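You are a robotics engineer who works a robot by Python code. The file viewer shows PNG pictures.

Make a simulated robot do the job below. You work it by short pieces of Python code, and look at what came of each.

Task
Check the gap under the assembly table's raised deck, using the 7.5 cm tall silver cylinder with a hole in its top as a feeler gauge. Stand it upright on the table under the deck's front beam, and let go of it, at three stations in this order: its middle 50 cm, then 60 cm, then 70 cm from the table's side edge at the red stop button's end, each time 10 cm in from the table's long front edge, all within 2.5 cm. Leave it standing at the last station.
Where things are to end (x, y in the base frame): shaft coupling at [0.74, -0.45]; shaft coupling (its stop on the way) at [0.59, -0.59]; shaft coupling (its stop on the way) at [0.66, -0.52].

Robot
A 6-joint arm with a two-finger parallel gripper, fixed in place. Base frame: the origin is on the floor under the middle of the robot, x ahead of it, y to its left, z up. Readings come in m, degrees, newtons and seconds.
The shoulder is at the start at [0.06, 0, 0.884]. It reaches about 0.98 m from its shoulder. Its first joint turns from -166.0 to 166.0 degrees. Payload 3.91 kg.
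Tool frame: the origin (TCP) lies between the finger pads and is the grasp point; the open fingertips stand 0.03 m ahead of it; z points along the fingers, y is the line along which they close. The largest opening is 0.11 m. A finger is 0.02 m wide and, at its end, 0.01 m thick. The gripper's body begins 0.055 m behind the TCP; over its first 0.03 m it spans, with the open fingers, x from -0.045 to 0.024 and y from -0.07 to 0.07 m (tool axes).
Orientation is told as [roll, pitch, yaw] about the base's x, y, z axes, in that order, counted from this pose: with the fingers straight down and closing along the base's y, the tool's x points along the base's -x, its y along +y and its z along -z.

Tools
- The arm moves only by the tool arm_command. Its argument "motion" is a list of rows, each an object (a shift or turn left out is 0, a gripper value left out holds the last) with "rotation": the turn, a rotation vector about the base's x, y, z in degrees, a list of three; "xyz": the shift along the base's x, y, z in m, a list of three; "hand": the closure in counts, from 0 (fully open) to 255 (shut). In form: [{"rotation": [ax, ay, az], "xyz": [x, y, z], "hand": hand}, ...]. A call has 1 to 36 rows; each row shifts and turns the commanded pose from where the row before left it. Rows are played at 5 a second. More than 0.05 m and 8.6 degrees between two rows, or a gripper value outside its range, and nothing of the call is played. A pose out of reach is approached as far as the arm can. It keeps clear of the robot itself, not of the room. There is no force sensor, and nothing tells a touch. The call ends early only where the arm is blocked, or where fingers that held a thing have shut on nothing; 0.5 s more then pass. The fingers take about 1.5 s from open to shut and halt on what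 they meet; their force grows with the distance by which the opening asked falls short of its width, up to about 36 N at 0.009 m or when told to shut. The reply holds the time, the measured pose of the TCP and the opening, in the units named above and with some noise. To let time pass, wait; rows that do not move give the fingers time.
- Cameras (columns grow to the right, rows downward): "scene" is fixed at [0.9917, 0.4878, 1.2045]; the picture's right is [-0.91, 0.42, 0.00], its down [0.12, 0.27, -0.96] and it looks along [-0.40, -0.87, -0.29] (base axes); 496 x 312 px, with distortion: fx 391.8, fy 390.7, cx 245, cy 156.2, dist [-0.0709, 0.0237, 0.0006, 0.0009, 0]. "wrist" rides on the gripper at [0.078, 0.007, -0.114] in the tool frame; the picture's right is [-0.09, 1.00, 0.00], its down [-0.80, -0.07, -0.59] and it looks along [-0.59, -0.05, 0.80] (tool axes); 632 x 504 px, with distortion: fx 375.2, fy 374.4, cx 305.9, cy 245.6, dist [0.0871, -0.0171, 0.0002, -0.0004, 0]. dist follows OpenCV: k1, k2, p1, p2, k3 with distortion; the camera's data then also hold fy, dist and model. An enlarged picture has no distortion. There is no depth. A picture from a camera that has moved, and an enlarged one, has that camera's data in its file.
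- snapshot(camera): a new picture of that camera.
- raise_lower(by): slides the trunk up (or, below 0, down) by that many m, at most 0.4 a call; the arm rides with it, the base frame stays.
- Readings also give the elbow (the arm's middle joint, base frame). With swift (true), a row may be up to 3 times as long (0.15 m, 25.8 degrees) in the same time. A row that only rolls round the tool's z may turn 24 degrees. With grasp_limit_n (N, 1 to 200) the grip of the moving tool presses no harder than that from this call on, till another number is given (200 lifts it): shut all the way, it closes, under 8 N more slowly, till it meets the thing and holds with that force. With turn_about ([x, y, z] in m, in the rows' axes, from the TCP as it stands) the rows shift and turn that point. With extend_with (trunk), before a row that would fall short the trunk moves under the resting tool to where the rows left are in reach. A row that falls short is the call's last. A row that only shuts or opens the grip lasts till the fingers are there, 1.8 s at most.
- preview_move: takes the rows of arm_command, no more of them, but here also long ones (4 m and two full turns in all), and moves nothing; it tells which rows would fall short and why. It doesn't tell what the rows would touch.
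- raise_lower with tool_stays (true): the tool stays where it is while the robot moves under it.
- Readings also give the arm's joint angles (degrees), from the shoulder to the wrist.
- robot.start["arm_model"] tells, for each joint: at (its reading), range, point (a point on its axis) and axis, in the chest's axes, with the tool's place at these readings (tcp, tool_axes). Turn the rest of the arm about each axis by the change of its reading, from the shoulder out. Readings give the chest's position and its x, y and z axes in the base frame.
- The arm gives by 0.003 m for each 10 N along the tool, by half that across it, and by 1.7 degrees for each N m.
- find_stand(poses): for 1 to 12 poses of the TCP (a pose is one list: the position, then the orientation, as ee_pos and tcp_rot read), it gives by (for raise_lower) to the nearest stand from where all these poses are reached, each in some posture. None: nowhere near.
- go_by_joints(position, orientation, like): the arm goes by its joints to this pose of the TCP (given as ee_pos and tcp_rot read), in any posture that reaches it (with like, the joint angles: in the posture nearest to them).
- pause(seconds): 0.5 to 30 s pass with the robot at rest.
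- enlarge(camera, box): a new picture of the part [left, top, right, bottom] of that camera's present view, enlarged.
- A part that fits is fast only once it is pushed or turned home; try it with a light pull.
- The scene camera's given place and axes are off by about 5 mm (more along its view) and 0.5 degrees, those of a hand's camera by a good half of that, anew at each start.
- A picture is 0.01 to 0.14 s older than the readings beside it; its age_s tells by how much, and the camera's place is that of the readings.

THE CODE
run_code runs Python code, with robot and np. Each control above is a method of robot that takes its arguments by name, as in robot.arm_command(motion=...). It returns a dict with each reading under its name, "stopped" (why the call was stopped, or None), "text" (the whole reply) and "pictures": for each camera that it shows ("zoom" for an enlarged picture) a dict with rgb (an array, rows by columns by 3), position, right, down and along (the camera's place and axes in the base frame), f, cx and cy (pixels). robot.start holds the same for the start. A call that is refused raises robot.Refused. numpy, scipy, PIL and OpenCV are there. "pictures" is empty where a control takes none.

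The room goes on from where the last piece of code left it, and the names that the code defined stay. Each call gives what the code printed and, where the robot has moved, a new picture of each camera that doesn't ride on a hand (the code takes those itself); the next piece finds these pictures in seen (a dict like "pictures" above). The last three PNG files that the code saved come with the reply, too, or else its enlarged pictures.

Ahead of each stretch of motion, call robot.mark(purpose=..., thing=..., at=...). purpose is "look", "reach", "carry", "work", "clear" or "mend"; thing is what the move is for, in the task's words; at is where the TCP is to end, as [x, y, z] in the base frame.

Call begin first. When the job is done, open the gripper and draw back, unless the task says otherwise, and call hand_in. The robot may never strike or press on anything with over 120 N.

Request:
begin()

```text
The code runs in /workdir/runs/start0.
time: 0.0
ee_pos: [0.028, -0.5465, 1.0524]
tcp_rot: [0.0, 0.0, 0.0]
width: 0.1102
joint angles: [93.4, 20.6, 0.0, 73.5, 0.0, 85.9, -93.4]
elbow: [0.0491, -0.1795, 1.2443]
trunk travel left (down, up): [-0.309, 0.301]
chest position: [-0.0009, -0.0012, 0.8842]
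chest axes: [[1.0, 0.0003, 0.0001], [-0.0003, 1.0, 0.0], [-0.0001, 0.0, 1.0]]
at 0 s; pictures: scene
```

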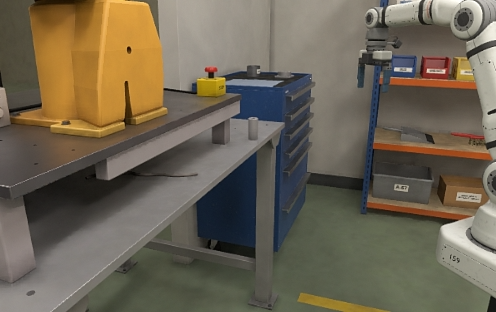

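```python
import json
s=robot.start
print({k:v for k,v in s.items() if k not in('pictures','text')})
for c,p in s['pictures'].items():
    print(c,{k:v for k,v in p.items() if k!='rgb'})
from PIL import Image
r=robot.enlarge(camera='scene',box=[0,0,496,312])
print({k:v for k,v in r['pictures']['zoom'].items() if k!='rgb'}, r['pictures']['zoom']['rgb'].shape)
Z0=r['pictures']['zoom']; Image.fromarray(Z0['rgb']).save('z0.png')
r=robot.enlarge(camera='scene',box=[180,55,310,165])
Z1=r['pictures']['zoom']; Image.fromarray(Z1['rgb']).save('z1.png')
r=robot.snapshot(camera='wrist')
W0=r['pictures']['wrist']; Image.fromarray(W0['rgb']).save('w0.png')
print({k:v for k,v in W0.items() if k!='rgb'})
```

```text
{'stopped': None, 'time': 0.0, 'ee_pos': [0.028, -0.5465, 1.0524], 'tcp_rot': [0.0, 0.0, 0.0], 'width': 0.1102, 'joint angles': [93.4, 20.6, 0.0, 73.5, 0.0, 85.9, -93.4], 'elbow': [0.0491, -0.1795, 1.2443], 'trunk travel left (down, up)': [-0.309, 0.301], 'chest position': [-0.0009, -0.0012, 0.8842], 'chest axes': [[1.0, 0.0003, 0.0001], [-0.0003, 1.0, 0.0], [-0.0001, 0.0, 1.0]], 'arm_model': {'at': [93.36, 20.6, 0.0, 73.49, 0.0, 85.9, -93.37], 'range': [[-164.0, 164.0], [-84.0, 118.0], [0.0, 0.0], [2.0, 147.0], [-164.0, 164.0], [-115.0, 115.0], [-172.0, 172.0]], 'point': [[0.06, 0.0, -0.1599], [0.0601, 0.0, 0.0001], [0.0576, -0.0421, 0.1125], [0.0497, -0.1758, 0.3613], [0.0427, -0.2964, 0.3905], [0.0279, -0.5469, 0.3726], [0.0279, -0.5469, 0.3026]], 'axis': [[-0.0001, 0.0, -1.0], [0.9983, -0.0587, -0.0001], [0.0, 0.0, 0.0], [0.9983, -0.0587, -0.0001], [-0.0585, -0.9957, -0.0713], [0.9983, -0.0587, -0.0001], [-0.0002, -0.0001, -1.0]], 'slides': [False, False, False, False, False, False, False], 'tcp': [0.0279, -0.5469, 0.1676], 'tool_axes': [[-1.0, -0.0002, 0.0002], [-0.0002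, 1.0, -0.0001], [-0.0002, -0.0001, -1.0]]}}
scene {'position': array([0.9917, 0.4878, 1.2045]), 'right': array([-0.9097,  0.4152,  0.    ]), 'down': array([ 0.1223,  0.2679, -0.9557]), 'along': array([-0.3968, -0.8694, -0.2945]), 'f': 391.8, 'cx': 245.0, 'cy': 156.2, 'fy': 390.7, 'dist': array([-0.0709,  0.0237,  0.0006,  0.0009,  0.    ]), 'model': 'radial', 'age_s': 0.103}
wrist {'position': array([-0.0505, -0.5406,  1.1643]), 'right': array([ 8.92e-02,  9.96e-01, -1.00e-04]), 'down': array([ 0.8008, -0.0717,  0.5946]), 'along': array([ 0.5922, -0.0532, -0.804 ]), 'f': 375.2, 'cx': 305.9, 'cy': 245.6, 'fy': 374.4, 'dist': array([ 0.0871, -0.0171,  0.0002, -0.0004,  0.    ]), 'model': 'radial', 'age_s': 0.028}
{'position': array([0.9917, 0.4878, 1.2045]), 'right': array([-0.9097,  0.4152,  0.    ]), 'down': array([ 0.1223,  0.2679, -0.9557]), 'along': array([-0.3968, -0.8694, -0.2945]), 'f': 376.5, 'cx': 245.4, 'cy': 156.2, 'age_s': 0.103} (312, 496, 3)
{'position': array([-0.0505, -0.5406,  1.1643]), 'right': array([ 8.92e-02,  9.96e-01, -1.00e-04]), 'down': array([ 0.8008, -0.0717,  0.5946]), 'along': array([ 0.5922, -0.0532, -0.804 ]), 'f': 375.2, 'cx': 305.9, 'cy': 245.6, 'fy': 374.4, 'dist': array([ 0.0871, -0.0171,  0.0002, -0.0004,  0.    ]), 'model': 'radial', 'age_s': 0.028}
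at 0 s; pictures: z0.png, z1.png, w0.png
```

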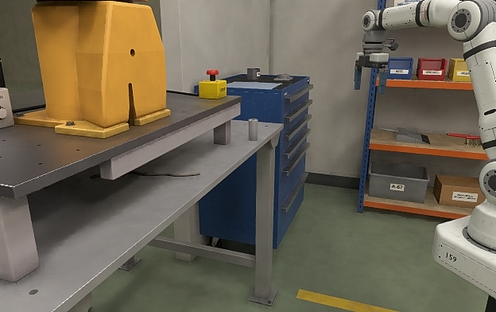

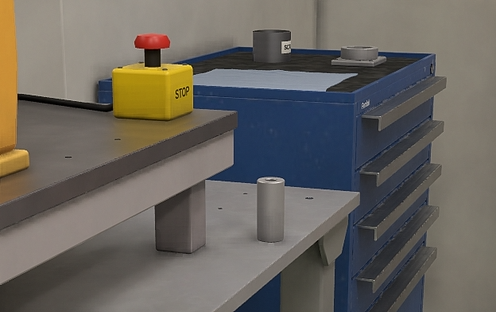

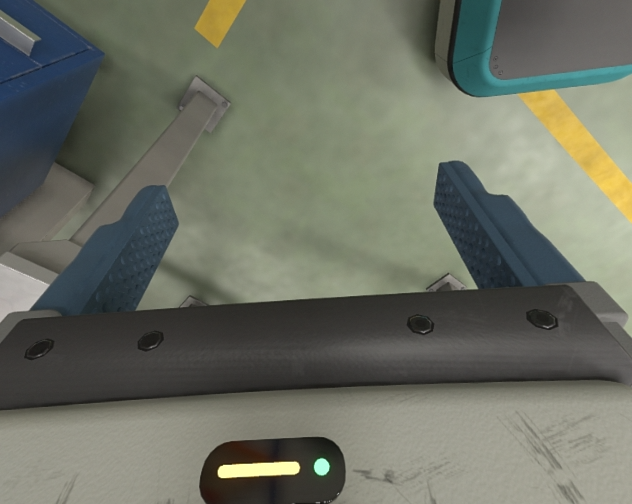

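```python
def zoom(cam,box,name,scale=2):
    r=robot.enlarge(camera=cam,box=box)
    Z=r['pictures']['zoom']
    im=Image.fromarray(Z['rgb'])
    im.resize((im.width*scale,im.height*scale),Image.LANCZOS).save(name)
    print(name,Z['rgb'].shape,Z['f'],Z['cx'],Z['cy'])
    return Z
Za=zoom('scene',[208,100,292,153],'za.png')
Zb=zoom('scene',[220,259,304,312],'zb.png')
Zc=zoom('scene',[0,130,200,312],'zc.png')
```

```text
za.png (312, 496, 3) 2290.5 218.6 330.1
zb.png (312, 496, 3) 2241.3 149.8 -592.7
zc.png (312, 496, 3) 646.8 430.8 44.6
at 0 s; pictures: za.png, zb.png, zc.png
```

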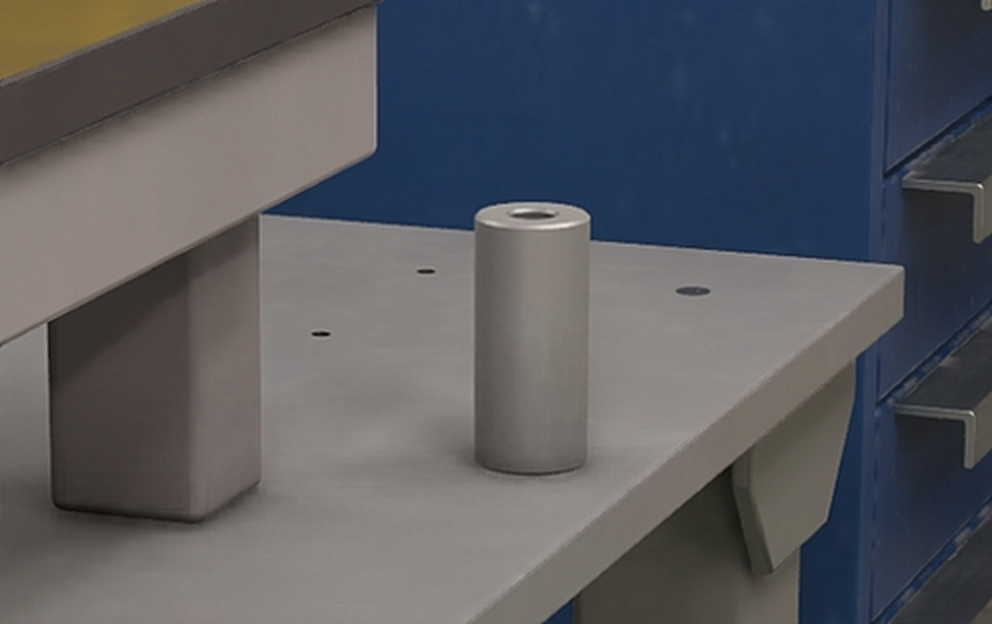

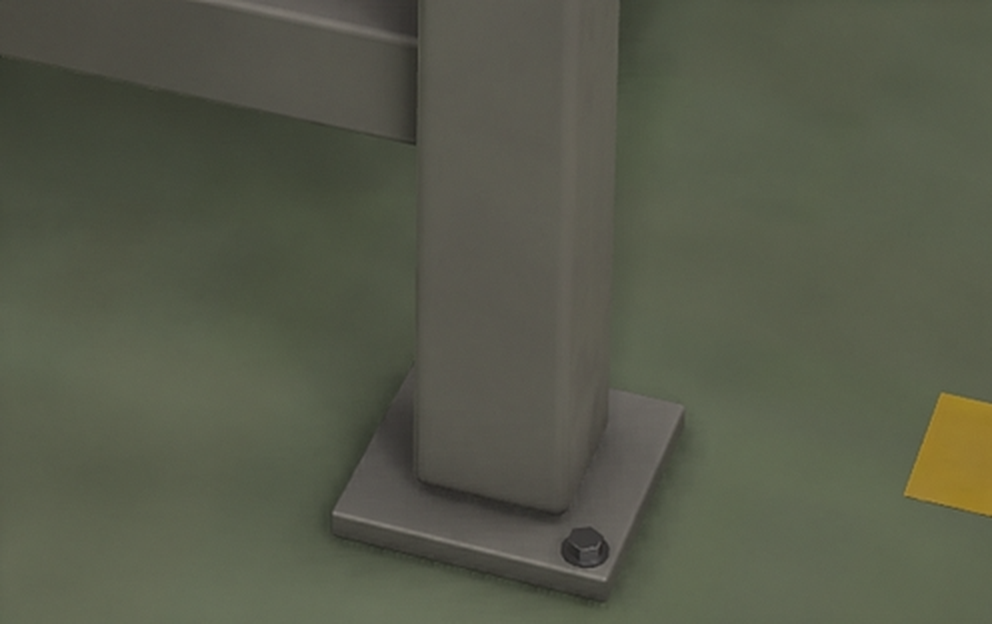

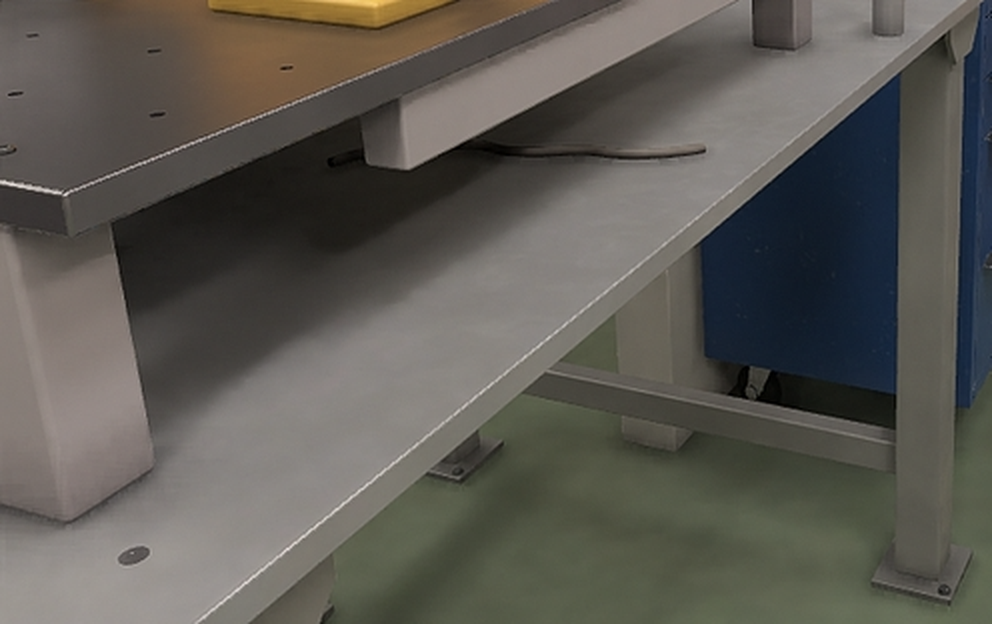

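```python
import cv2
np.set_printoptions(precision=4,suppress=True)
def ray(P,u,v,s=1):
    u=(u+0.5)/s-0.5; v=(v+0.5)/s-0.5
    if 'dist' in P and P['dist'] is not None:
        K=np.array([[P['f'],0,P['cx']],[0,P['fy'],P['cy']],[0,0,1]])
        x,y=cv2.undistortPoints(np.array([[[u,v]]],float),K,np.array(P['dist']))[0,0]
    else:
        x=(u-P['cx'])/P['f'];y=(v-P['cy'])/P['f']
    d=x*np.array(P['right'])+y*np.array(P['down'])+np.array(P['along'])
    return np.array(P['position']),d/np.linalg.norm(d)
def hit(P,u,v,z,s=1):
    o,d=ray(P,u,v,s); return o+d*(z-o[2])/d[2]
def proj(P,X,s=1):
    X=np.atleast_2d(X)-np.array(P['position'])
    c=np.stack([X@np.array(P['right']),X@np.array(P['down']),X@np.array(P['along'])],1)
    if 'dist' in P and P['dist'] is not None:
        K=np.array([[P['f'],0,P['cx']],[0,P['fy'],P['cy']],[0,0,1]])
        uv=cv2.projectPoints(c,np.zeros(3),np.zeros(3),K,np.array(P['dist']))[0][:,0]
    else:
        uv=np.stack([c[:,0]/c[:,2]*P['f']+P['cx'],c[:,1]/c[:,2]*P['f']+P['cy']],1)
    return (uv+0.5)*s-0.5
def zabove(P,u,v,xy,s=1):
    o,d=ray(P,u,v,s); t=((np.array(xy[:2])-o[:2])@d[:2])/(d[:2]@d[:2]); return o+t*d
print('foot',hit(Zb,607,600,0,2),hit(Zb,333,535,0,2),hit(Zb,685,425,0,2),hit(Zb,566,514,0.012,2))
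for z in [0.7,0.72,0.74,0.75,0.76,0.78,0.8,0.82,0.85,0.88,0.9]:
    b=hit(Za,531,460,z,2); t=zabove(Za,533,214,b,2)
    c=hit(Za,903,267,z,2); e=hit(Zc,200,620,z,2); 
    u=(e-c)/np.linalg.norm(e-c); n=np.array([u[1],-u[0],0])
    print(z,'cyl',b,'h',round(t[2]-z,4),'corner',c,'ang',np.degrees(np.arctan2(u[1],u[0])).round(2),[ (round((np.array([*p,z])-c)@u,3),round((np.array([*p,z])-c)@n,3)) for p in [(0.59,-0.59),(0.66,-0.52),(0.74,-0.45)]])
```

```text
foot [ 0.2594 -0.8224  0.    ] [ 0.3422 -0.9032  0.    ] [ 0.1777 -0.9052  0.    ] [ 0.2573 -0.8618  0.012 ]
0.7 cyl [ 0.1516 -1.2549  0.7   ] h 0.1089 corner [-0.1954 -1.5321  0.7   ] ang 45.68 [(np.float64(1.223), np.float64(-0.096)), (np.float64(1.322), np.float64(-0.095)), (np.float64(1.428), np.float64(-0.087))]
0.72 cyl [ 0.1849 -1.1859  0.72  ] h 0.1046 corner [-0.1484 -1.452   0.72  ] ang 45.68 [(np.float64(1.133), np.float64(-0.074)), (np.float64(1.232), np.float64(-0.073)), (np.float64(1.338), np.float64(-0.064))]
0.74 cyl [ 0.2182 -1.1168  0.74  ] h 0.1003 corner [-0.1013 -1.3719  0.74  ] ang 45.68 [(np.float64(1.042), np.float64(-0.052)), (np.float64(1.141), np.float64(-0.05)), (np.float64(1.247), np.float64(-0.042))]
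0.75 cyl [ 0.2349 -1.0822  0.75  ] h 0.0981 corner [-0.0778 -1.3319  0.75  ] ang 45.68 [(np.float64(0.997), np.float64(-0.041)), (np.float64(1.096), np.float64(-0.039)), (np.float64(1.202), np.float64(-0.031))]
0.76 cyl [ 0.2515 -1.0477  0.76  ] h 0.096 corner [-0.0542 -1.2919  0.76  ] ang 45.68 [(np.float64(0.952), np.float64(-0.029)), (np.float64(1.051), np.float64(-0.028)), (np.float64(1.157), np.float64(-0.02))]
0.78 cyl [ 0.2848 -0.9786  0.78  ] h 0.0917 corner [-0.0072 -1.2118  0.78  ] ang 45.68 [(np.float64(0.862), np.float64(-0.007)), (np.float64(0.961), np.float64(-0.006)), (np.float64(1.067), np.float64(0.002))]
0.8 cyl [ 0.3181 -0.9095  0.8   ] h 0.0874 corner [ 0.0399 -1.1317  0.8   ] ang 45.68 [(np.float64(0.772), np.float64(0.015)), (np.float64(0.871), np.float64(0.016)), (np.float64(0.977), np.float64(0.025))]
0.82 cyl [ 0.3514 -0.8404  0.82  ] h 0.083 corner [ 0.0869 -1.0516  0.82  ] ang 45.68 [(np.float64(0.682), np.float64(0.037)), (np.float64(0.781), np.float64(0.039)), (np.float64(0.887), np.float64(0.047))]
0.85 cyl [ 0.4014 -0.7368  0.85  ] h 0.0766 corner [ 0.1575 -0.9315  0.85  ] ang 45.68 [(np.float64(0.546), np.float64(0.071)), (np.float64(0.645), np.float64(0.072)), (np.float64(0.751), np.float64(0.08))]
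0.88 cyl [ 0.4513 -0.6331  0.88  ] h 0.0701 corner [ 0.2281 -0.8114  0.88  ] ang 45.68 [(np.float64(0.411), np.float64(0.104)), (np.float64(0.51), np.float64(0.105)), (np.float64(0.616), np.float64(0.114))]
0.9 cyl [ 0.4846 -0.5641  0.9   ] h 0.0658 corner [ 0.2752 -0.7313  0.9   ] ang 45.68 [(np.float64(0.321), np.float64(0.126)), (np.float64(0.42), np.float64(0.128)), (np.float64(0.526), np.float64(0.136))]
at 0 s; pictures: none, as the robot has not moved
```

```python
Zd=zoom('scene',[75,135,215,200],'zd.png')
Ze=zoom('scene',[75,140,159,193],'ze.png')
Zf=zoom('scene',[180,85,290,155],'zf.png')
```

```text
zd.png (312, 496, 3) 1363.8 600.4 115.8
ze.png (312, 496, 3) 2255.0 992.9 95.5
zf.png (312, 496, 3) 1728.8 292.6 316.7
at 0 s; pictures: zd.png, ze.png, zf.png
```

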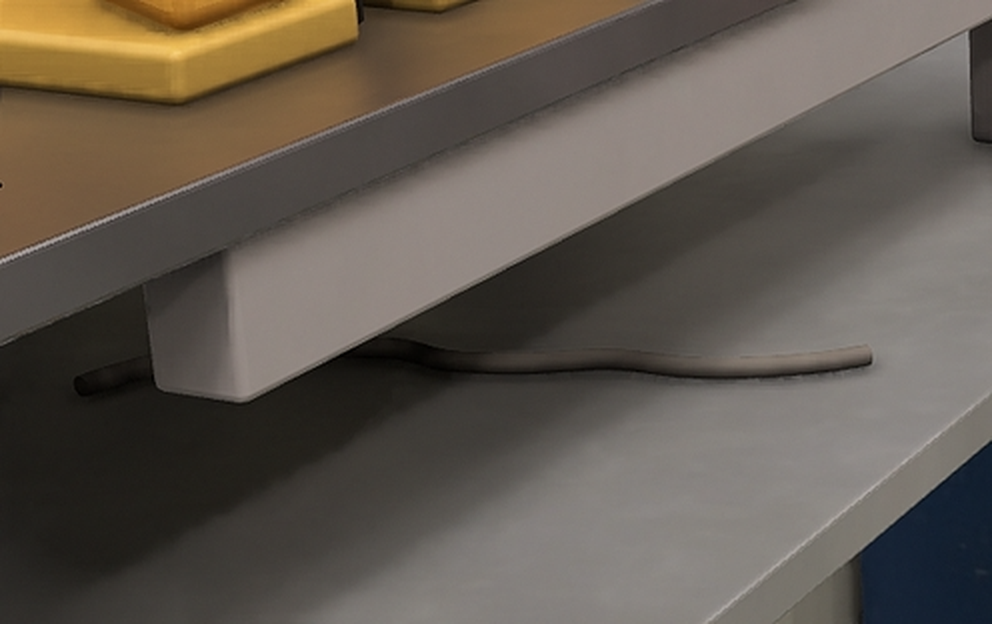

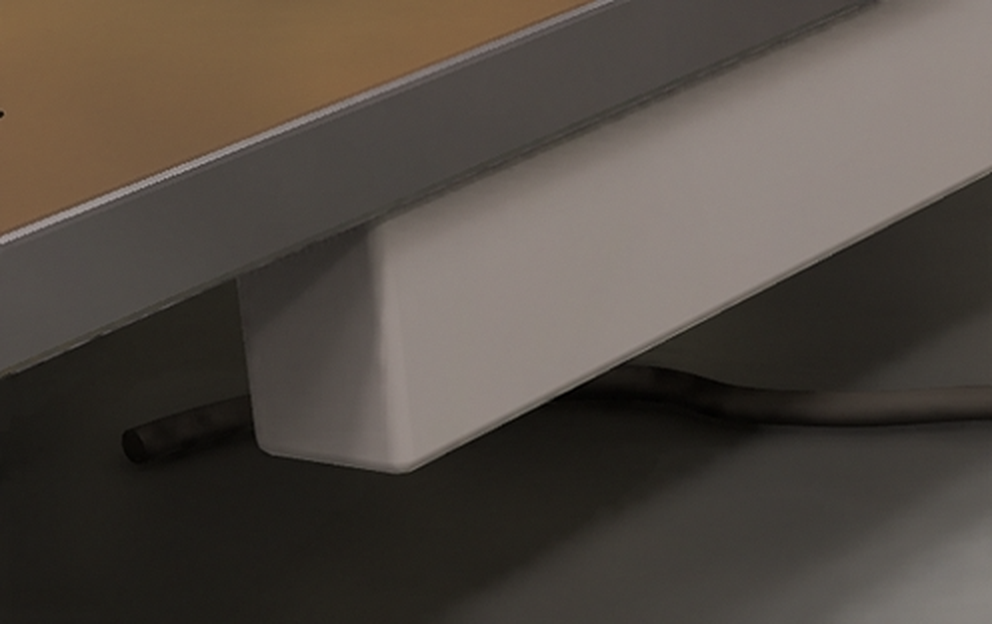

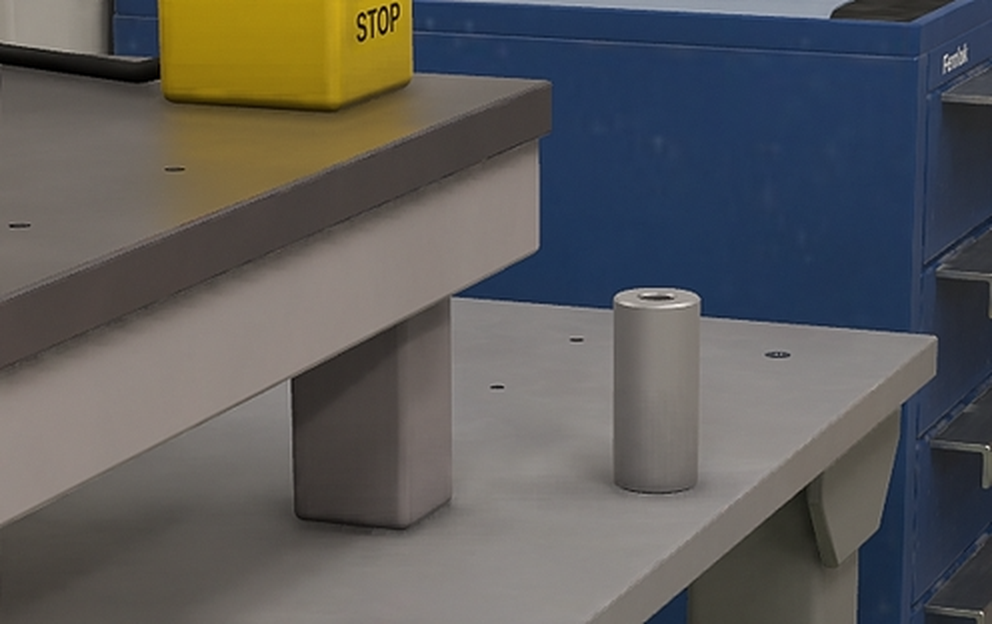

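```python
ZT=0.86
C=hit(Za,903,267,ZT,2); e=hit(Zc,200,620,ZT,2)
U=(e-C)/np.linalg.norm(e-C); N=np.array([U[1],-U[0],0])
def T(p): p=np.array(p)-C; return np.array([p@U,p@N,p[2]])
def hitn(P,u,v,n,s=2):
    o,d=ray(P,u,v,s); t=(n-(o-C)@N)/(d@N); return T(o+t*d)
print('C',C,U,N)
print('edge pts',T(hit(Za,470,622,ZT,2)),T(hit(Zd,708,622,ZT,2)),T(hit(Zd,990,393,ZT,2)),'side',T(hit(Za,262,214,ZT,2)))
print('cyl',hit(Za,531,460,ZT,2),T(hit(Za,531,460,ZT,2)),'dia',np.linalg.norm(hit(Za,475,460,ZT,2)-hit(Za,587,460,ZT,2)))
print('post far',[T(hit(Za,*p,ZT,2)) for p in [(53,508),(198,523),(262,485)]])
print('post near',[T(hit(Zc,*p,ZT,2)) for p in [(0,507),(68,523),(155,468)]])
print('cable',[T(hit(Zd,*p,ZT+.004,2)) for p in [(870,354),(740,367),(610,358),(480,362),(390,348),(140,370),(80,386)]])
for n in [0.04,0.05,0.06,0.07,0.08,0.09,0.1,0.11,0.12]:
    print(n,'beam bot near',hitn(Ze,408,472,n),'far',hitn(Za,377,151,n),'deck top far',hitn(Zf,550,81,n),'bot',hitn(Zf,550,134,n),'deck near',hitn(Zc,66,194,n),hitn(Zc,72,235,n))
print([T([*p,ZT]) for p in [(0.59,-0.59),(0.66,-0.52),(0.74,-0.45)]])
```

```text
C [ 0.1811 -0.8915  0.86  ] [0.6986 0.7155 0.    ] [ 0.7155 -0.6986  0.    ]
edge pts [ 0.4659 -0.0015  0.    ] [ 0.9152 -0.0005 -0.    ] [ 0.7121 -0.0002  0.    ] side [-0.0097  0.2484  0.    ]
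cyl [ 0.418  -0.7022  0.86  ] [0.3009 0.0373 0.    ] dia 0.0333388845805156
post far [array([0.3988, 0.1487, 0.    ]), array([0.3997, 0.1034, 0.    ]), array([0.3549, 0.1019, 0.    ])]
post near [array([1.2193, 0.1412, 0.    ]), array([1.2176, 0.1027, 0.    ]), array([1.1731, 0.1017, 0.    ])]
cable [array([0.6992, 0.0539, 0.004 ]), array([0.7279, 0.0923, 0.004 ]), array([0.7356, 0.1422, 0.004 ]), array([0.7555, 0.1848, 0.004 ]), array([0.7537, 0.2251, 0.004 ]), array([0.8047, 0.2963, 0.004 ]), array([0.8256, 0.305 , 0.004 ])]
0.04 beam bot near [1.0529 0.04   0.1126] far [0.4233 0.04   0.1148] deck top far [0.4126 0.04   0.1726] bot [0.4127 0.04   0.154 ] deck near [1.2365 0.04   0.1685] [1.2373 0.04   0.1526]
0.05 beam bot near [1.0411 0.05   0.1071] far [0.3967 0.05   0.1094] deck top far [0.3856 0.05   0.1685] bot [0.3858 0.05   0.1495] deck near [1.2291 0.05   0.1644] [1.2298 0.05   0.148 ]
0.06 beam bot near [1.0293 0.06   0.1017] far [0.37  0.06  0.104] deck top far [0.3587 0.06   0.1645] bot [0.3589 0.06   0.145 ] deck near [1.2216 0.06   0.1602] [1.2224 0.06   0.1435]
0.07 beam bot near [1.0175 0.07   0.0962] far [0.3433 0.07   0.0985] deck top far [0.3318 0.07   0.1604] bot [0.332  0.07   0.1405] deck near [1.2141 0.07   0.1561] [1.2149 0.07   0.139 ]
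0.08 beam bot near [1.0057 0.08   0.0907] far [0.3167 0.08   0.0931] deck top far [0.3049 0.08   0.1564] bot [0.305 0.08  0.136] deck near [1.2066 0.08   0.1519] [1.2075 0.08   0.1345]
0.09 beam bot near [0.9939 0.09   0.0852] far [0.29   0.09   0.0877] deck top far [0.2779 0.09   0.1523] bot [0.2781 0.09   0.1315] deck near [1.1992 0.09   0.1478] [1.2    0.09   0.1299]
0.1 beam bot near [0.9821 0.1    0.0798] far [0.2633 0.1    0.0823] deck top far [0.251  0.1    0.1483] bot [0.2512 0.1    0.127 ] deck near [1.1917 0.1    0.1436] [1.1926 0.1    0.1254]
0.11 beam bot near [0.9702 0.11   0.0743] far [0.2366 0.11   0.0769] deck top far [0.2241 0.11   0.1442] bot [0.2243 0.11   0.1225] deck near [1.1842 0.11   0.1395] [1.1851 0.11   0.1209]
0.12 beam bot near [0.9584 0.12   0.0688] far [0.21   0.12   0.0714] deck top far [0.1972 0.12   0.1401] bot [0.1974 0.12   0.118 ] deck near [1.1767 0.12   0.1353] [1.1777 0.12   0.1163]
[array([0.5014, 0.082 , 0.    ]), array([0.6004, 0.0831, 0.    ]), array([0.7064, 0.0915, 0.    ])]
at 0 s; pictures: none, as the robot has not moved
```

```python
Zg=zoom('scene',[330,0,480,95],'zg.png')
Zh=zoom('scene',[335,40,419,93],'zh.png')
Zi=zoom('scene',[300,0,496,312],'zi.png')
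from scipy.spatial.transform import Rotation as Rot
AM=robot.start['arm_model']
R0=np.array([[-1,0,0],[0,1,0],[0,0,-1.]]).T
def fk(q,chest=np.array([-0.0009,-0.0012,0.8842]),pts=False):
    R=np.eye(3);t=np.zeros(3);P=[]
    for i in range(7):
        a=np.array(AM['axis'][i]);p=np.array(AM['point'][i])
        P.append(R@p+t+chest)
        if np.linalg.norm(a)<.5: continue
        Ri=Rot.from_rotvec(a/np.linalg.norm(a)*np.radians(q[i]-AM['at'][i])).as_matrix()
        t=R@(p-Ri@p)+t;R=R@Ri
    out=(R@np.array(AM['tcp'])+t+chest,R@np.array(AM['tool_axes']).T)
    return out+(np.array(P),) if pts else out
print(fk(robot.start['joint angles']))
```

```text
zg.png (312, 496, 3) 1218.9 -262.0 503.4
zh.png (312, 496, 3) 2217.5 -509.5 672.4
zi.png (312, 496, 3) 377.2 244.6 156.1
(array([ 0.0266, -0.548 ,  1.0517]), array([[-1.    , -0.    , -0.0002],
       [-0.    ,  1.    ,  0.0001],
       [ 0.0002,  0.0001, -1.    ]]))
at 0 s; pictures: zg.png, zh.png, zi.png
```

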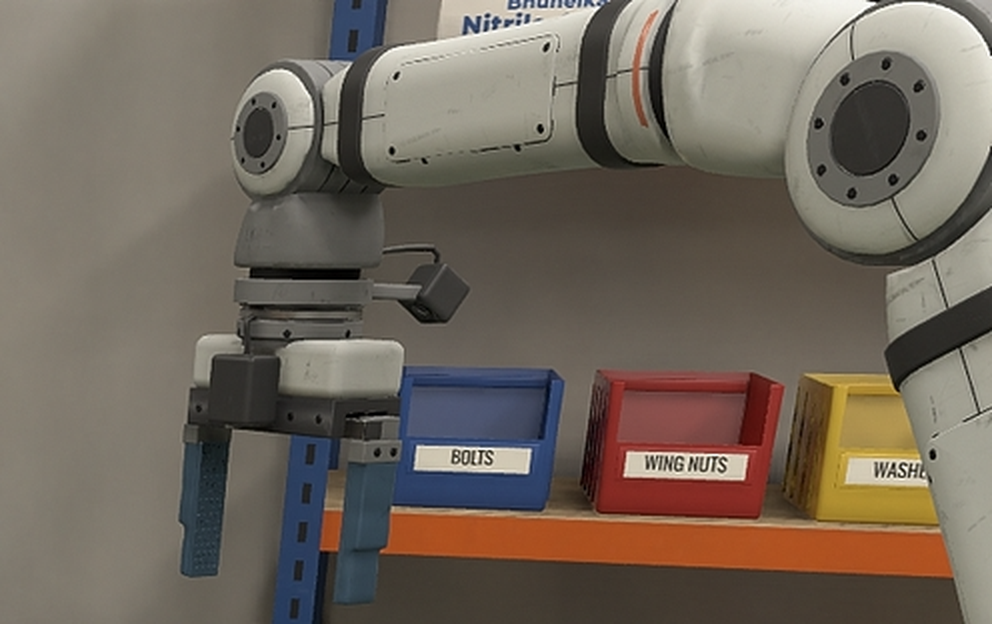

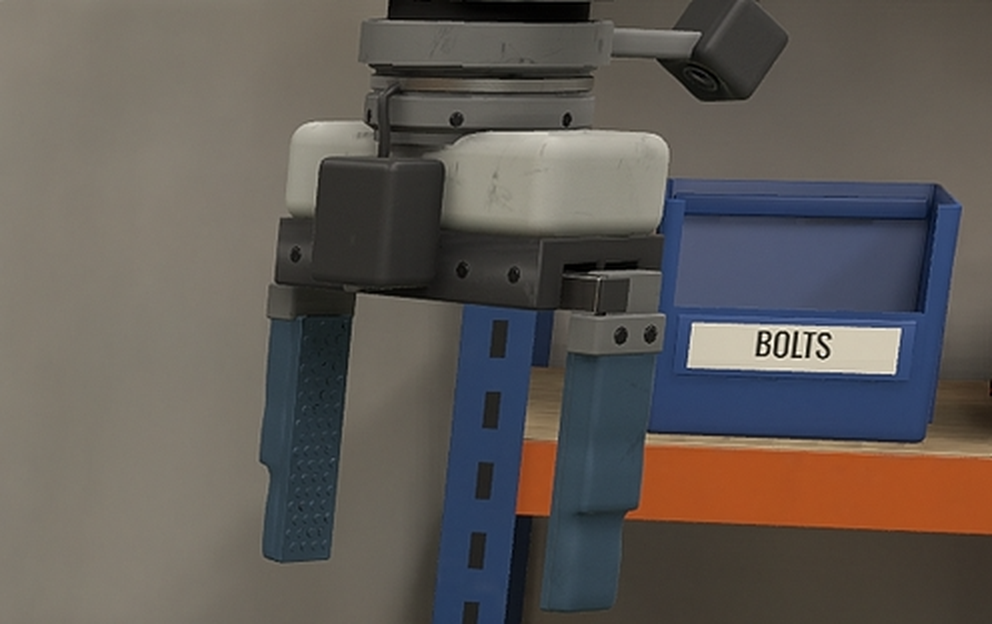

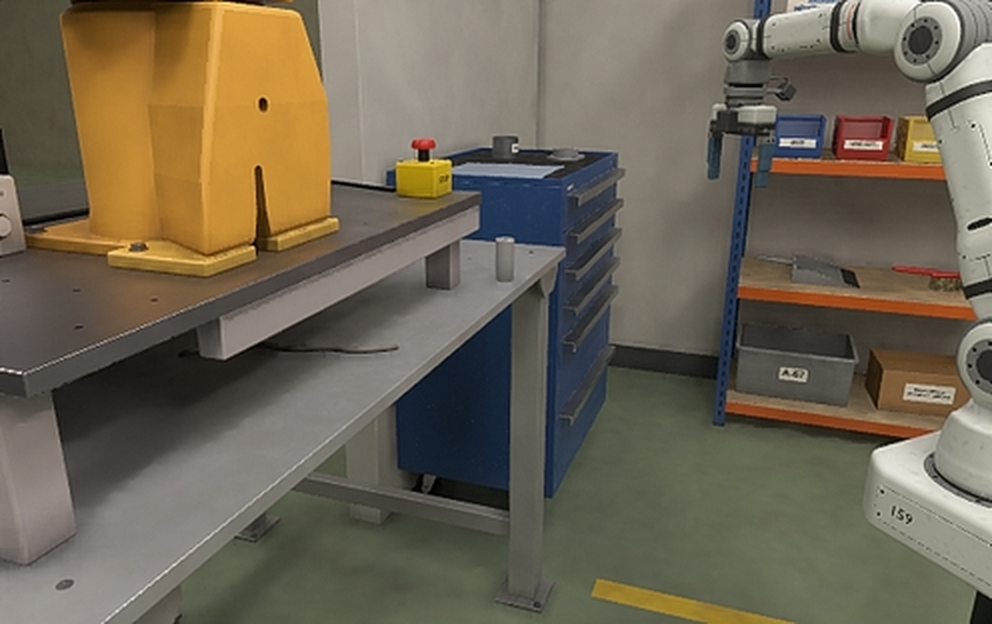

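```python
from scipy.optimize import least_squares
p0=np.array(robot.start['ee_pos'])
for pt in [(-.01,.055,.03),(-.01,.065,.03),(.01,.065,.03),(-.01,-.065,.03),(-.01,-.055,.03),(.01,-.055,.03),(0.078,0.007,-0.114)]:
    print(pt,proj(Zh,p0+R0@np.array(pt),2))
def toolR(az,pitch,roll=0):
    a=np.radians(az);p=np.radians(pitch)
    z=np.array([np.cos(a)*np.cos(p),np.sin(a)*np.cos(p),-np.sin(p)])
    x=np.array([np.cos(a)*np.sin(p),np.sin(a)*np.sin(p),np.cos(p)])
    R=np.stack([x,np.cross(z,x),z],1)
    return R@Rot.from_euler('z',roll,degrees=True).as_matrix()
IDX=[0,1,3,4,5,6]
def ik(p,R,q0,dz=0):
    ch=np.array([-0.0009,-0.0012,0.8842+dz])
    def f(x):
        q=np.zeros(7);q[IDX]=x
        pp,RR=fk(q,ch)
        return np.r_[(pp-p)*3,Rot.from_matrix(RR@R.T).as_rotvec()]
    s=least_squares(f,np.array(q0,float)[IDX],method='lm')
    q=np.zeros(7);q[IDX]=s.x
    return q,s.cost
def wrap(q): return (q+180)%360-180
np.set_printoptions(precision=3,suppress=True,linewidth=160)
PT=[(0.42,-0.70),(0.53,-0.53),(0.59,-0.59),(0.66,-0.52),(0.74,-0.45),(0.66,-0.37)]
for dz in [0,-0.15,-0.3]:
  for az in [-30,-45,-60]:
    print('dz',dz,'az',az)
    q=[60,40,0,90,60,-50,100]
    for xy in PT:
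        q,c=ik(np.array([*xy,0.91]),toolR(az,12),q,dz)
        print('  ',xy,wrap(q).round(0),round(c,6))
```

```text
(-0.01, 0.055, 0.03) [[574.4023 637.0635]]
(-0.01, 0.065, 0.03) [[599.7111 641.5537]]
(0.01, 0.065, 0.03) [[652.6059 637.4506]]
(-0.01, -0.065, 0.03) [[295.4305 587.5693]]
(-0.01, -0.055, 0.03) [[317.066  591.4078]]
(0.01, -0.055, 0.03) [[367.5994 587.9002]]
(0.078, 0.007, -0.114) [[735.3693 112.7727]]
dz 0 az -30
   (0.42, -0.7) [ 73.  45.   0.  82. 112.  45.  50.] 0.0
   (0.53, -0.53) [ 55.  32.   0. 106. 141.  42.  25.] 0.0
   (0.59, -0.59) [ 54.  42.   0.  87. 136.  34.  34.] 0.0
   (0.66, -0.52) [ 44.  41.   0.  89. 152.  31.  22.] 0.0
   (0.74, -0.45) [ 35.  43.   0.  85. 170.  26.   8.] 0.0
   (0.66, -0.37) [ 32.  31.   0. 109. 177.  38.   2.] 0.0
dz 0 az -45
   (0.42, -0.7) [ 69.  41.   0.  89. 137.  35.  32.] 0.0
   (0.53, -0.53) [ 50.  31.   0. 108. 173.  37.   5.] 0.0
   (0.59, -0.59) [ 49.  40.   0.  90. 172.  29.   6.] 0.0
   (0.66, -0.52) [  39.   40.    0.   90. -169.   29.   -9.] 0.0
   (0.74, -0.45) [  30.   44.    0.   84. -148.   29.  -26.] 0.0
   (0.66, -0.37) [  26.   31.    0.  108. -151.   40.  -19.] 0.0
dz 0 az -60
   (0.42, -0.7) [  64.   40.    0.   92.   -7.  -30. -174.] 0.0
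   (0.53, -0.53) [ 44.  31.   0. 107.  26. -39. 163.] 0.0
   (0.59, -0.59) [ 44.  41.   0.  89.  31. -31. 156.] 0.0
   (0.66, -0.52) [ 35.  42.   0.  87.  47. -35. 144.] 0.0
   (0.74, -0.45) [ 25.  47.   0.  78.  63. -39. 132.] 0.0
   (0.66, -0.37) [ 21.  34.   0. 102.  56. -47. 144.] 0.0
dz -0.15 az -30
   (0.42, -0.7) [73. 36.  0. 73. 93. 42. 75.] 0.0
   (0.53, -0.53) [ 55.  21.   0.  97. 119.  29.  52.] 0.0
   (0.59, -0.59) [ 54.  32.   0.  79. 108.  25.  65.] 0.0
   (0.66, -0.52) [ 44.  31.   0.  81. 124.  17.  52.] 0.0
   (0.74, -0.45) [ 35.  34.   0.  76. 151.   9.  27.] 0.0
   (0.66, -0.37) [ 32.  19.   0. 101. 173.  17.   6.] 0.0
dz -0.15 az -45
   (0.42, -0.7) [ 69.  31.   0.  80. 110.  25.  63.] 0.0
   (0.53, -0.53) [ 50.  19.   0. 100. 165.  18.  13.] 0.0
   (0.59, -0.59) [ 49.  31.   0.  82. 160.  11.  19.] 0.0
   (0.66, -0.52) [  39.   31.    0.   82. -152.   12.  -27.] 0.0
   (0.74, -0.45) [  30.   35.    0.   75. -115.   17.  -61.] 0.0
   (0.66, -0.37) [  26.   20.    0.   99. -130.   24.  -43.] 0.0
dz -0.15 az -60
   (0.42, -0.7) [  64.   30.    0.   83.  -18.  -12. -163.] 0.0
   (0.53, -0.53) [ 44.  20.   0.  99.  45. -23. 140.] 0.0
   (0.59, -0.59) [ 44.  31.   0.  81.  60. -18. 125.] 0.0
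   (0.66, -0.52) [ 35.  33.   0.  78.  74. -26. 114.] 0.0
   (0.74, -0.45) [ 25.  38.   0.  69.  86. -34. 103.] 0.0
   (0.66, -0.37) [ 21.  23.   0.  94.  75. -39. 118.] 0.0
dz -0.3 az -30
   (0.42, -0.7) [ 73.  35.   0.  51.  69.  45. 108.] 0.0
   (0.53, -0.53) [ 55.  16.   0.  80.  76.  26. 100.] 0.0
   (0.59, -0.59) [ 54.  31.   0.  59.  61.  27. 117.] 0.0
   (0.66, -0.52) [ 44.  29.   0.  61.  50.  19. 129.] 0.0
   (0.74, -0.45) [ 34.  33.   0.  55.  17.  15. 162.] 0.0
   (0.66, -0.37) [ 32.  14.   0.  84.  25.   5. 154.] 0.0
dz -0.3 az -45
   (0.42, -0.7) [ 69.  29.   0.  61.  62.  26. 116.] 0.0
   (0.53, -0.53) [ 50.  14.   0.  83.  44.   7. 135.] 0.0
   (0.59, -0.59) [ 49.  28.   0.  62.  19.  12. 161.] 0.0
   (0.66, -0.52) [  39.   28.    0.   62.  -26.   13. -154.] 0.0
   (0.74, -0.45) [  30.   34.    0.   54.  -46.   21. -133.] 0.0
   (0.66, -0.37) [  26.   15.    0.   82.  -74.   19. -103.] 0.0
dz -0.3 az -60
   (0.42, -0.7) [ 64.  27.   0.  64.  18.  11. 161.] 0.0
   (0.53, -0.53) [  44.   15.    0.   82.  -71.   17. -106.] 0.0
   (0.59, -0.59) [  44.   29.    0.   61.  -52.   20. -126.] 0.0
   (0.66, -0.52) [  35.   31.    0.   58.  -62.   28. -116.] 0.0
   (0.74, -0.45) [  25.   39.    0.   45.  -62.   39. -116.] 0.0
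   (0.66, -0.37) [ 21.  19.   0.  77. -78.  39. -96.] 0.0
at 0 s; pictures: none, as the robot has not moved
```

```python
obs=[((-.01,.055,.03),(542,609)),((-.01,.064,.03),(562,613)),((.01,.064,.03),(617,608)),((-.01,-.064,.03),(264,557)),((-.01,-.055,.03),(279,562)),((.01,-.055,.03),(330,559))]
def corr(P,x):
    R=Rot.from_rotvec(x[:3]).as_matrix();Q=dict(P)
    for k in('right','down','along'):Q[k]=R@np.array(P[k])
    Q['position']=np.array(P['position'])+x[3:6];return Q
def f(x):
    Q=corr(Zh,x)
    return np.r_[np.concatenate([(proj(Q,p0+R0@np.array(a),2)[0]-b)/3 for a,b in obs]),x[:3]/np.radians(.4),x[3:]/.004]
XS=least_squares(f,np.zeros(6),x_scale=.01).x;print(np.degrees(XS[:3]),XS[3:],f(XS))
A,B_,Cc,D,E,F=[corr(z,XS) for z in(Za,Zb,Zc,Zd,Ze,Zf)]
np.set_printoptions(precision=4)
for ZT in [0.84,0.86,0.85]:
    C=hit(A,903,267,ZT,2); e=hit(Cc,200,620,ZT,2)
    U=(e-C)/np.linalg.norm(e-C); N=np.array([U[1],-U[0],0])
    b=hit(A,531,460,ZT,2)
    print(ZT,'C',C,U,'cyl',b,T(b),zabove(A,533,214,b,2)[2]-ZT)
    print([T([*p,ZT]) for p in [(0.59,-0.59),(0.66,-0.52),(0.74,-0.45)]])
print('post far',[T(hit(A,*p,ZT,2)) for p in [(53,508),(198,523),(262,485)]])
print('post near',[T(hit(Cc,*p,ZT,2)) for p in [(0,507),(68,523),(155,468)]])
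print('cable',[T(hit(D,*p,ZT+.004,2)) for p in [(870,354),(740,367),(610,358),(480,362),(390,348),(140,370),(80,386)]])
for n in [0.05,0.06,0.07,0.08,0.09]:
    print(n,'beam bot near',hitn(E,408,472,n),hitn(E,262,452,n+.03),'far',hitn(A,377,151,n),'deck top far',hitn(F,550,81,n),'deck near',hitn(Cc,66,194,n))
print('foot',T(hit(B_,566,514,0.012,2)),T(hit(B_,607,600,0,2)),T(hit(B_,333,535,0,2)),T(hit(B_,685,425,0,2)),'bolt',T(hit(A,692,291,ZT,2)),T(hit(Cc,133,555,ZT,2)))
I=corr(Zi,XS)
print('cabinet',hit(I,553,495,0.1,2),hit(I,610,385,0.1,2))
```

```text
[ 0.327 -0.097 -0.425] [-0.001 -0.001 -0.001] [-0.909 -0.345 -0.009 -0.336 -0.77  -0.036 -0.312  0.665  1.171  0.147  0.981 -0.022  0.817 -0.242 -1.061 -0.274 -0.354 -0.203]
0.84 C [ 0.1473 -0.9235  0.84  ] [0.708  0.7062 0.    ] cyl [ 0.3898 -0.7358  0.84  ] [0.3043 0.0384 0.    ] 0.07690485047975548
[array([0.549 , 0.0765, 0.    ]), array([0.648 , 0.0764, 0.    ]), array([0.754 , 0.0833, 0.    ])]
0.86 C [ 0.1936 -0.8459  0.86  ] [0.708  0.7062 0.    ] cyl [ 0.4229 -0.6686  0.86  ] [0.2875 0.0363 0.    ] 0.07267568216381715
[array([0.4614, 0.0987, 0.    ]), array([0.5604, 0.0985, 0.    ]), array([0.6664, 0.1055, 0.    ])]
0.85 C [ 0.1705 -0.8847  0.85  ] [0.708  0.7062 0.    ] cyl [ 0.4064 -0.7022  0.85  ] [0.2959 0.0374 0.    ] 0.07479026632178631
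[array([0.5052, 0.0876, 0.    ]), array([0.6042, 0.0875, 0.    ]), array([0.7102, 0.0944, 0.    ])]
post far [array([0.3942, 0.1489, 0.    ]), array([0.3943, 0.1036, 0.    ]), array([0.35 , 0.102, 0.   ])]
post near [array([1.2142, 0.1432, 0.    ]), array([1.2123, 0.1042, 0.    ]), array([1.1672, 0.1031, 0.    ])]
cable [array([0.6907, 0.0544, 0.004 ]), array([0.7199, 0.093 , 0.004 ]), array([0.7281, 0.1432, 0.004 ]), array([0.7486, 0.186 , 0.004 ]), array([0.7473, 0.2266, 0.004 ]), array([0.799 , 0.2983, 0.004 ]), array([0.82  , 0.3072, 0.004 ])]
0.05 beam bot near [1.034  0.05   0.1093] [1.0308 0.08   0.1074] far [0.3911 0.05   0.1102] deck top far [0.3803 0.05   0.1697] deck near [1.2234 0.05   0.1679]
0.06 beam bot near [1.0223 0.06   0.1037] [1.0198 0.09   0.1022] far [0.3649 0.06   0.1047] deck top far [0.3538 0.06   0.1655] deck near [1.216  0.06   0.1637]
0.07 beam bot near [1.0106 0.07   0.0982] [1.0088 0.1    0.097 ] far [0.3386 0.07   0.0992] deck top far [0.3274 0.07   0.1613] deck near [1.2087 0.07   0.1594]
0.08 beam bot near [0.999  0.08   0.0927] [0.9978 0.11   0.0917] far [0.3124 0.08   0.0937] deck top far [0.3009 0.08   0.1572] deck near [1.2013 0.08   0.1552]
0.09 beam bot near [0.9873 0.09   0.0871] [0.9868 0.12   0.0865] far [0.2862 0.09   0.0882] deck top far [0.2745 0.09   0.153 ] deck near [1.1939 0.09   0.151 ]
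foot [ 0.0909  0.0276 -0.838 ] [ 0.1198  0.0017 -0.85  ] [ 0.1209  0.1163 -0.85  ] [ 0.0052  0.0015 -0.85  ] bolt [0.0624 0.0589 0.    ] [1.2189 0.0587 0.    ]
cabinet [ 0.0579 -1.1018  0.1   ] [-0.5186 -1.6886  0.1   ]
at 0 s; pictures: none, as the robot has not moved
```

```python
np.set_printoptions(precision=3)
ST=[np.array([0.594,-0.591]),np.array([0.6647,-0.520]),np.array([0.7354,-0.449])]
for nm,xy in [('pre',(0.37,-0.60)),('cyl',(0.406,-0.702)),('mid',(0.50,-0.61)),('s1',ST[0]),('s2',ST[1]),('s3',ST[2])]:
    for az in [-45,-52,-60,-68,-75]:
        q,c=ik(np.array([*xy,0.90]),toolR(az,15),[50,40,0,90,-150,35,-20])
        print(nm,az,q.round(0),round(c,6))
from scipy.spatial.transform import Slerp
def sim(poses,q):
    out=[]
    for p,R in poses:
        q,c=ik(p,R,q);out.append(q)
    return np.array(out)
Rg=toolR(-75,15)
pre=np.array([0.406,-0.702,0.90])-0.12*Rg[:,2]
sl=Slerp([0,1],Rot.from_matrix([R0,Rg]))
print(pre,np.degrees(Rot.from_matrix(Rg@R0.T).magnitude()))
poses=[(p0+(pre-p0)*t,sl(t).as_matrix()) for t in np.linspace(0,1,21)]
print(sim(poses,robot.start['joint angles']).round(0))
```

```text
pre -45 [  70.   29.    0.  112. -218.   41.   24.] 0.0
pre -52 [  67.   28.    0.  113. -204.   38.   15.] 0.0
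pre -60 [  64.   28.    0.  114. -186.   37.    4.] 0.0
pre -68 [  60.   28.    0.  114. -168.   37.   -8.] 0.0
pre -75 [  58.   28.    0.  113. -153.   39.  -17.] 0.0
cyl -45 [  70.   41.    0.   89. -228.   33.   36.] 0.0
cyl -52 [  68.   40.    0.   91. -212.   29.   24.] 0.0
cyl -60 [  65.   39.    0.   92. -191.   27.    8.] 0.0
cyl -68 [  62.   39.    0.   92. -168.   27.  -10.] 0.0
cyl -75 [  60.   40.    0.   91. -149.   29.  -24.] 0.0
mid -45 [  57.   36.    0.   98. -203.   31.   17.] 0.0
mid -52 [  55.   36.    0.   99. -186.   30.    4.] 0.0
mid -60 [  52.   36.    0.   99. -165.   30.  -11.] 0.0
mid -68 [  49.   37.    0.   97. -145.   33.  -25.] 0.0
mid -75 [  47.   38.    0.   95. -131.   37.  -35.] 0.0
s1 -45 [  49.   41.    0.   89. -188.   25.    7.] 0.0
s1 -52 [  46.   41.    0.   89. -167.   25.  -10.] 0.0
s1 -60 [  44.   42.    0.   88. -145.   28.  -27.] 0.0
s1 -68 [  41.   43.    0.   85. -127.   33.  -40.] 0.0
s1 -75 [  39.   44.    0.   82. -115.   38.  -49.] 0.0
s2 -45 [  39.   41.    0.   89. -167.   25.  -11.] 0.0
s2 -52 [  37.   42.    0.   88. -147.   28.  -26.] 0.0
s2 -60 [  34.   43.    0.   85. -129.   32.  -39.] 0.0
s2 -68 [  32.   45.    0.   82. -114.   38.  -49.] 0.0
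s2 -75 [  31.   47.    0.   78. -105.   44.  -56.] 0.0
s3 -45 [  30.   43.    0.   84. -145.   26.  -28.] 0.0
s3 -52 [  28.   44.    0.   82. -129.   31.  -40.] 0.0
s3 -60 [  26.   46.    0.   79. -114.   37.  -51.] 0.0
s3 -68 [  24.   49.    0.   74. -103.   44.  -58.] 0.0
s3 -75 [ 22.  51.   0.  69. -95.  50. -63.] 0.0
[ 0.376 -0.59   0.931] 122.2418119651448
[[  93.   20.    0.   74.    0.   86.  -93.]
 [  91.   19.    0.   77.   -2.   81.  -95.]
 [  88.   17.    0.   81.   -5.   75.  -96.]
 [  85.   16.    0.   84.   -8.   70.  -96.]
 [  82.   14.    0.   87.  -11.   65.  -97.]
 [  80.   13.    0.   90.  -14.   60.  -96.]
 [  77.   13.    0.   93.  -18.   55.  -96.]
 [  75.   12.    0.   96.  -23.   50.  -95.]
 [  72.   12.    0.   99.  -28.   45.  -93.]
 [  70.   12.    0.  101.  -34.   41.  -90.]
 [  68.   12.    0.  103.  -41.   37.  -87.]
 [  66.   12.    0.  105.  -49.   33.  -82.]
 [  64.   13.    0.  107.  -59.   30.  -76.]
 [  63.   14.    0.  109.  -71.   28.  -68.]
 [  61.   15.    0.  110.  -83.   27.  -59.]
 [  60.   16.    0.  111.  -96.   27.  -50.]
 [  59.   17.    0.  112. -109.   27.  -42.]
 [  58.   19.    0.  113. -121.   29.  -34.]
 [  57.   21.    0.  113. -131.   31.  -29.]
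 [  57.   23.    0.  113. -140.   34.  -24.]
 [  56.   25.    0.  113. -148.   36.  -22.]]
at 0 s; pictures: none, as the robot has not moved
```

```python
CUR=[p0.copy(),R0.copy()]
def rows_from(poses,hands=None):
    p,R=CUR;rows=[]
    for i,(pp,RR) in enumerate(poses):
        r={'xyz':[float(v) for v in pp-p],'rotation':[float(v) for v in Rot.from_matrix(RR@R.T).as_rotvec(degrees=True)]}
        if hands is not None: r['hand']=int(round(hands[i]))
        rows.append(r);p,R=pp,RR
    return rows
def ease(n,a=0.3):
    t=(np.arange(n)+.5)/n;v=np.minimum(1,np.minimum(t,1-t)/a);v=np.sin(v*np.pi/2);return np.cumsum(v)/v.sum()
def measR(r): return Rot.from_euler('xyz',r['tcp_rot'],degrees=True).as_matrix()@R0
def report(r):
    print('stopped',r['stopped'],'t',r['time'],'pos',r['ee_pos'],'err mm',(np.array(r['ee_pos'])-CUR[0])*1000,'rot err',Rot.from_matrix(measR(r)@CUR[1].T).as_rotvec(degrees=True),'w',r['width'],'q',r['joint angles'])
def go(poses,hands=None,**kw):
    global LAST
    rows=rows_from(poses,hands)
    r=robot.arm_command(motion=rows,**kw);CUR[0],CUR[1]=poses[-1][0].copy(),poses[-1][1].copy();LAST=r;report(r);return r
def snap(name,cam='wrist',s=2):
    P=robot.snapshot(camera=cam)['pictures'][cam];im=Image.fromarray(P['rgb']);im.resize((im.width*s,im.height*s),Image.LANCZOS).save(name);return P
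ts=ease(24,.25)
poses=[(p0+(pre-p0)*t,sl(min(t,1)).as_matrix()) for t in ts]
hands=93*ts
pv=robot.preview_move(motion=rows_from(poses,hands));print(pv['text'])
print(max(np.linalg.norm(r['rotation']) for r in rows_from(poses)))
print({k:v for k,v in pv.items() if k not in('text','pictures')})
```

```text
every row is in reach
6.2173827284532805
{'stopped': None, 'every row is in reach': ''}
at 0 s; pictures: scene
```

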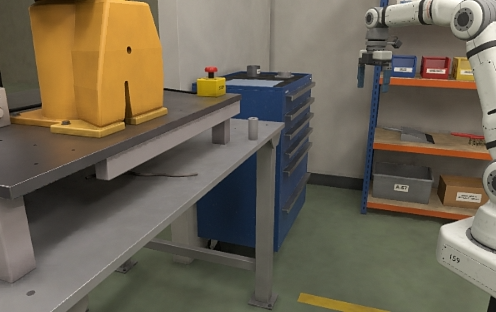

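```python
robot.mark(purpose='reach',thing='silver cylinder (shaft coupling)',at=[0.406,-0.702,0.90])
r=go(poses,hands)
W1=snap('w1.png')
print({k:v for k,v in W1.items() if k!='rgb'})
S1=zoom('scene',[200,70,340,160],'s1.png')
```

```text
stopped None t 5.1 pos [0.3774, -0.5901, 0.9284] err mm [ 1.4   -0.062 -2.658] rot err [-0.058 -0.175 -0.12 ] w 0.071 q [56.4, 24.8, 0.0, 113.0, -148.5, 36.4, -21.1]
{'position': array([ 0.347, -0.505,  1.034]), 'right': array([-0.969, -0.232, -0.088]), 'down': array([-0.129,  0.773, -0.621]), 'along': array([ 0.213, -0.59 , -0.779]), 'f': 375.2, 'cx': 305.9, 'cy': 245.6, 'fy': 374.4, 'dist': array([ 0.087, -0.017,  0.   , -0.   ,  0.   ]), 'model': 'radial', 'age_s': 0.043}
s1.png (312, 496, 3) 1342.3 161.7 298.3
at 5 s; pictures: scene, w1.png, s1.png
```

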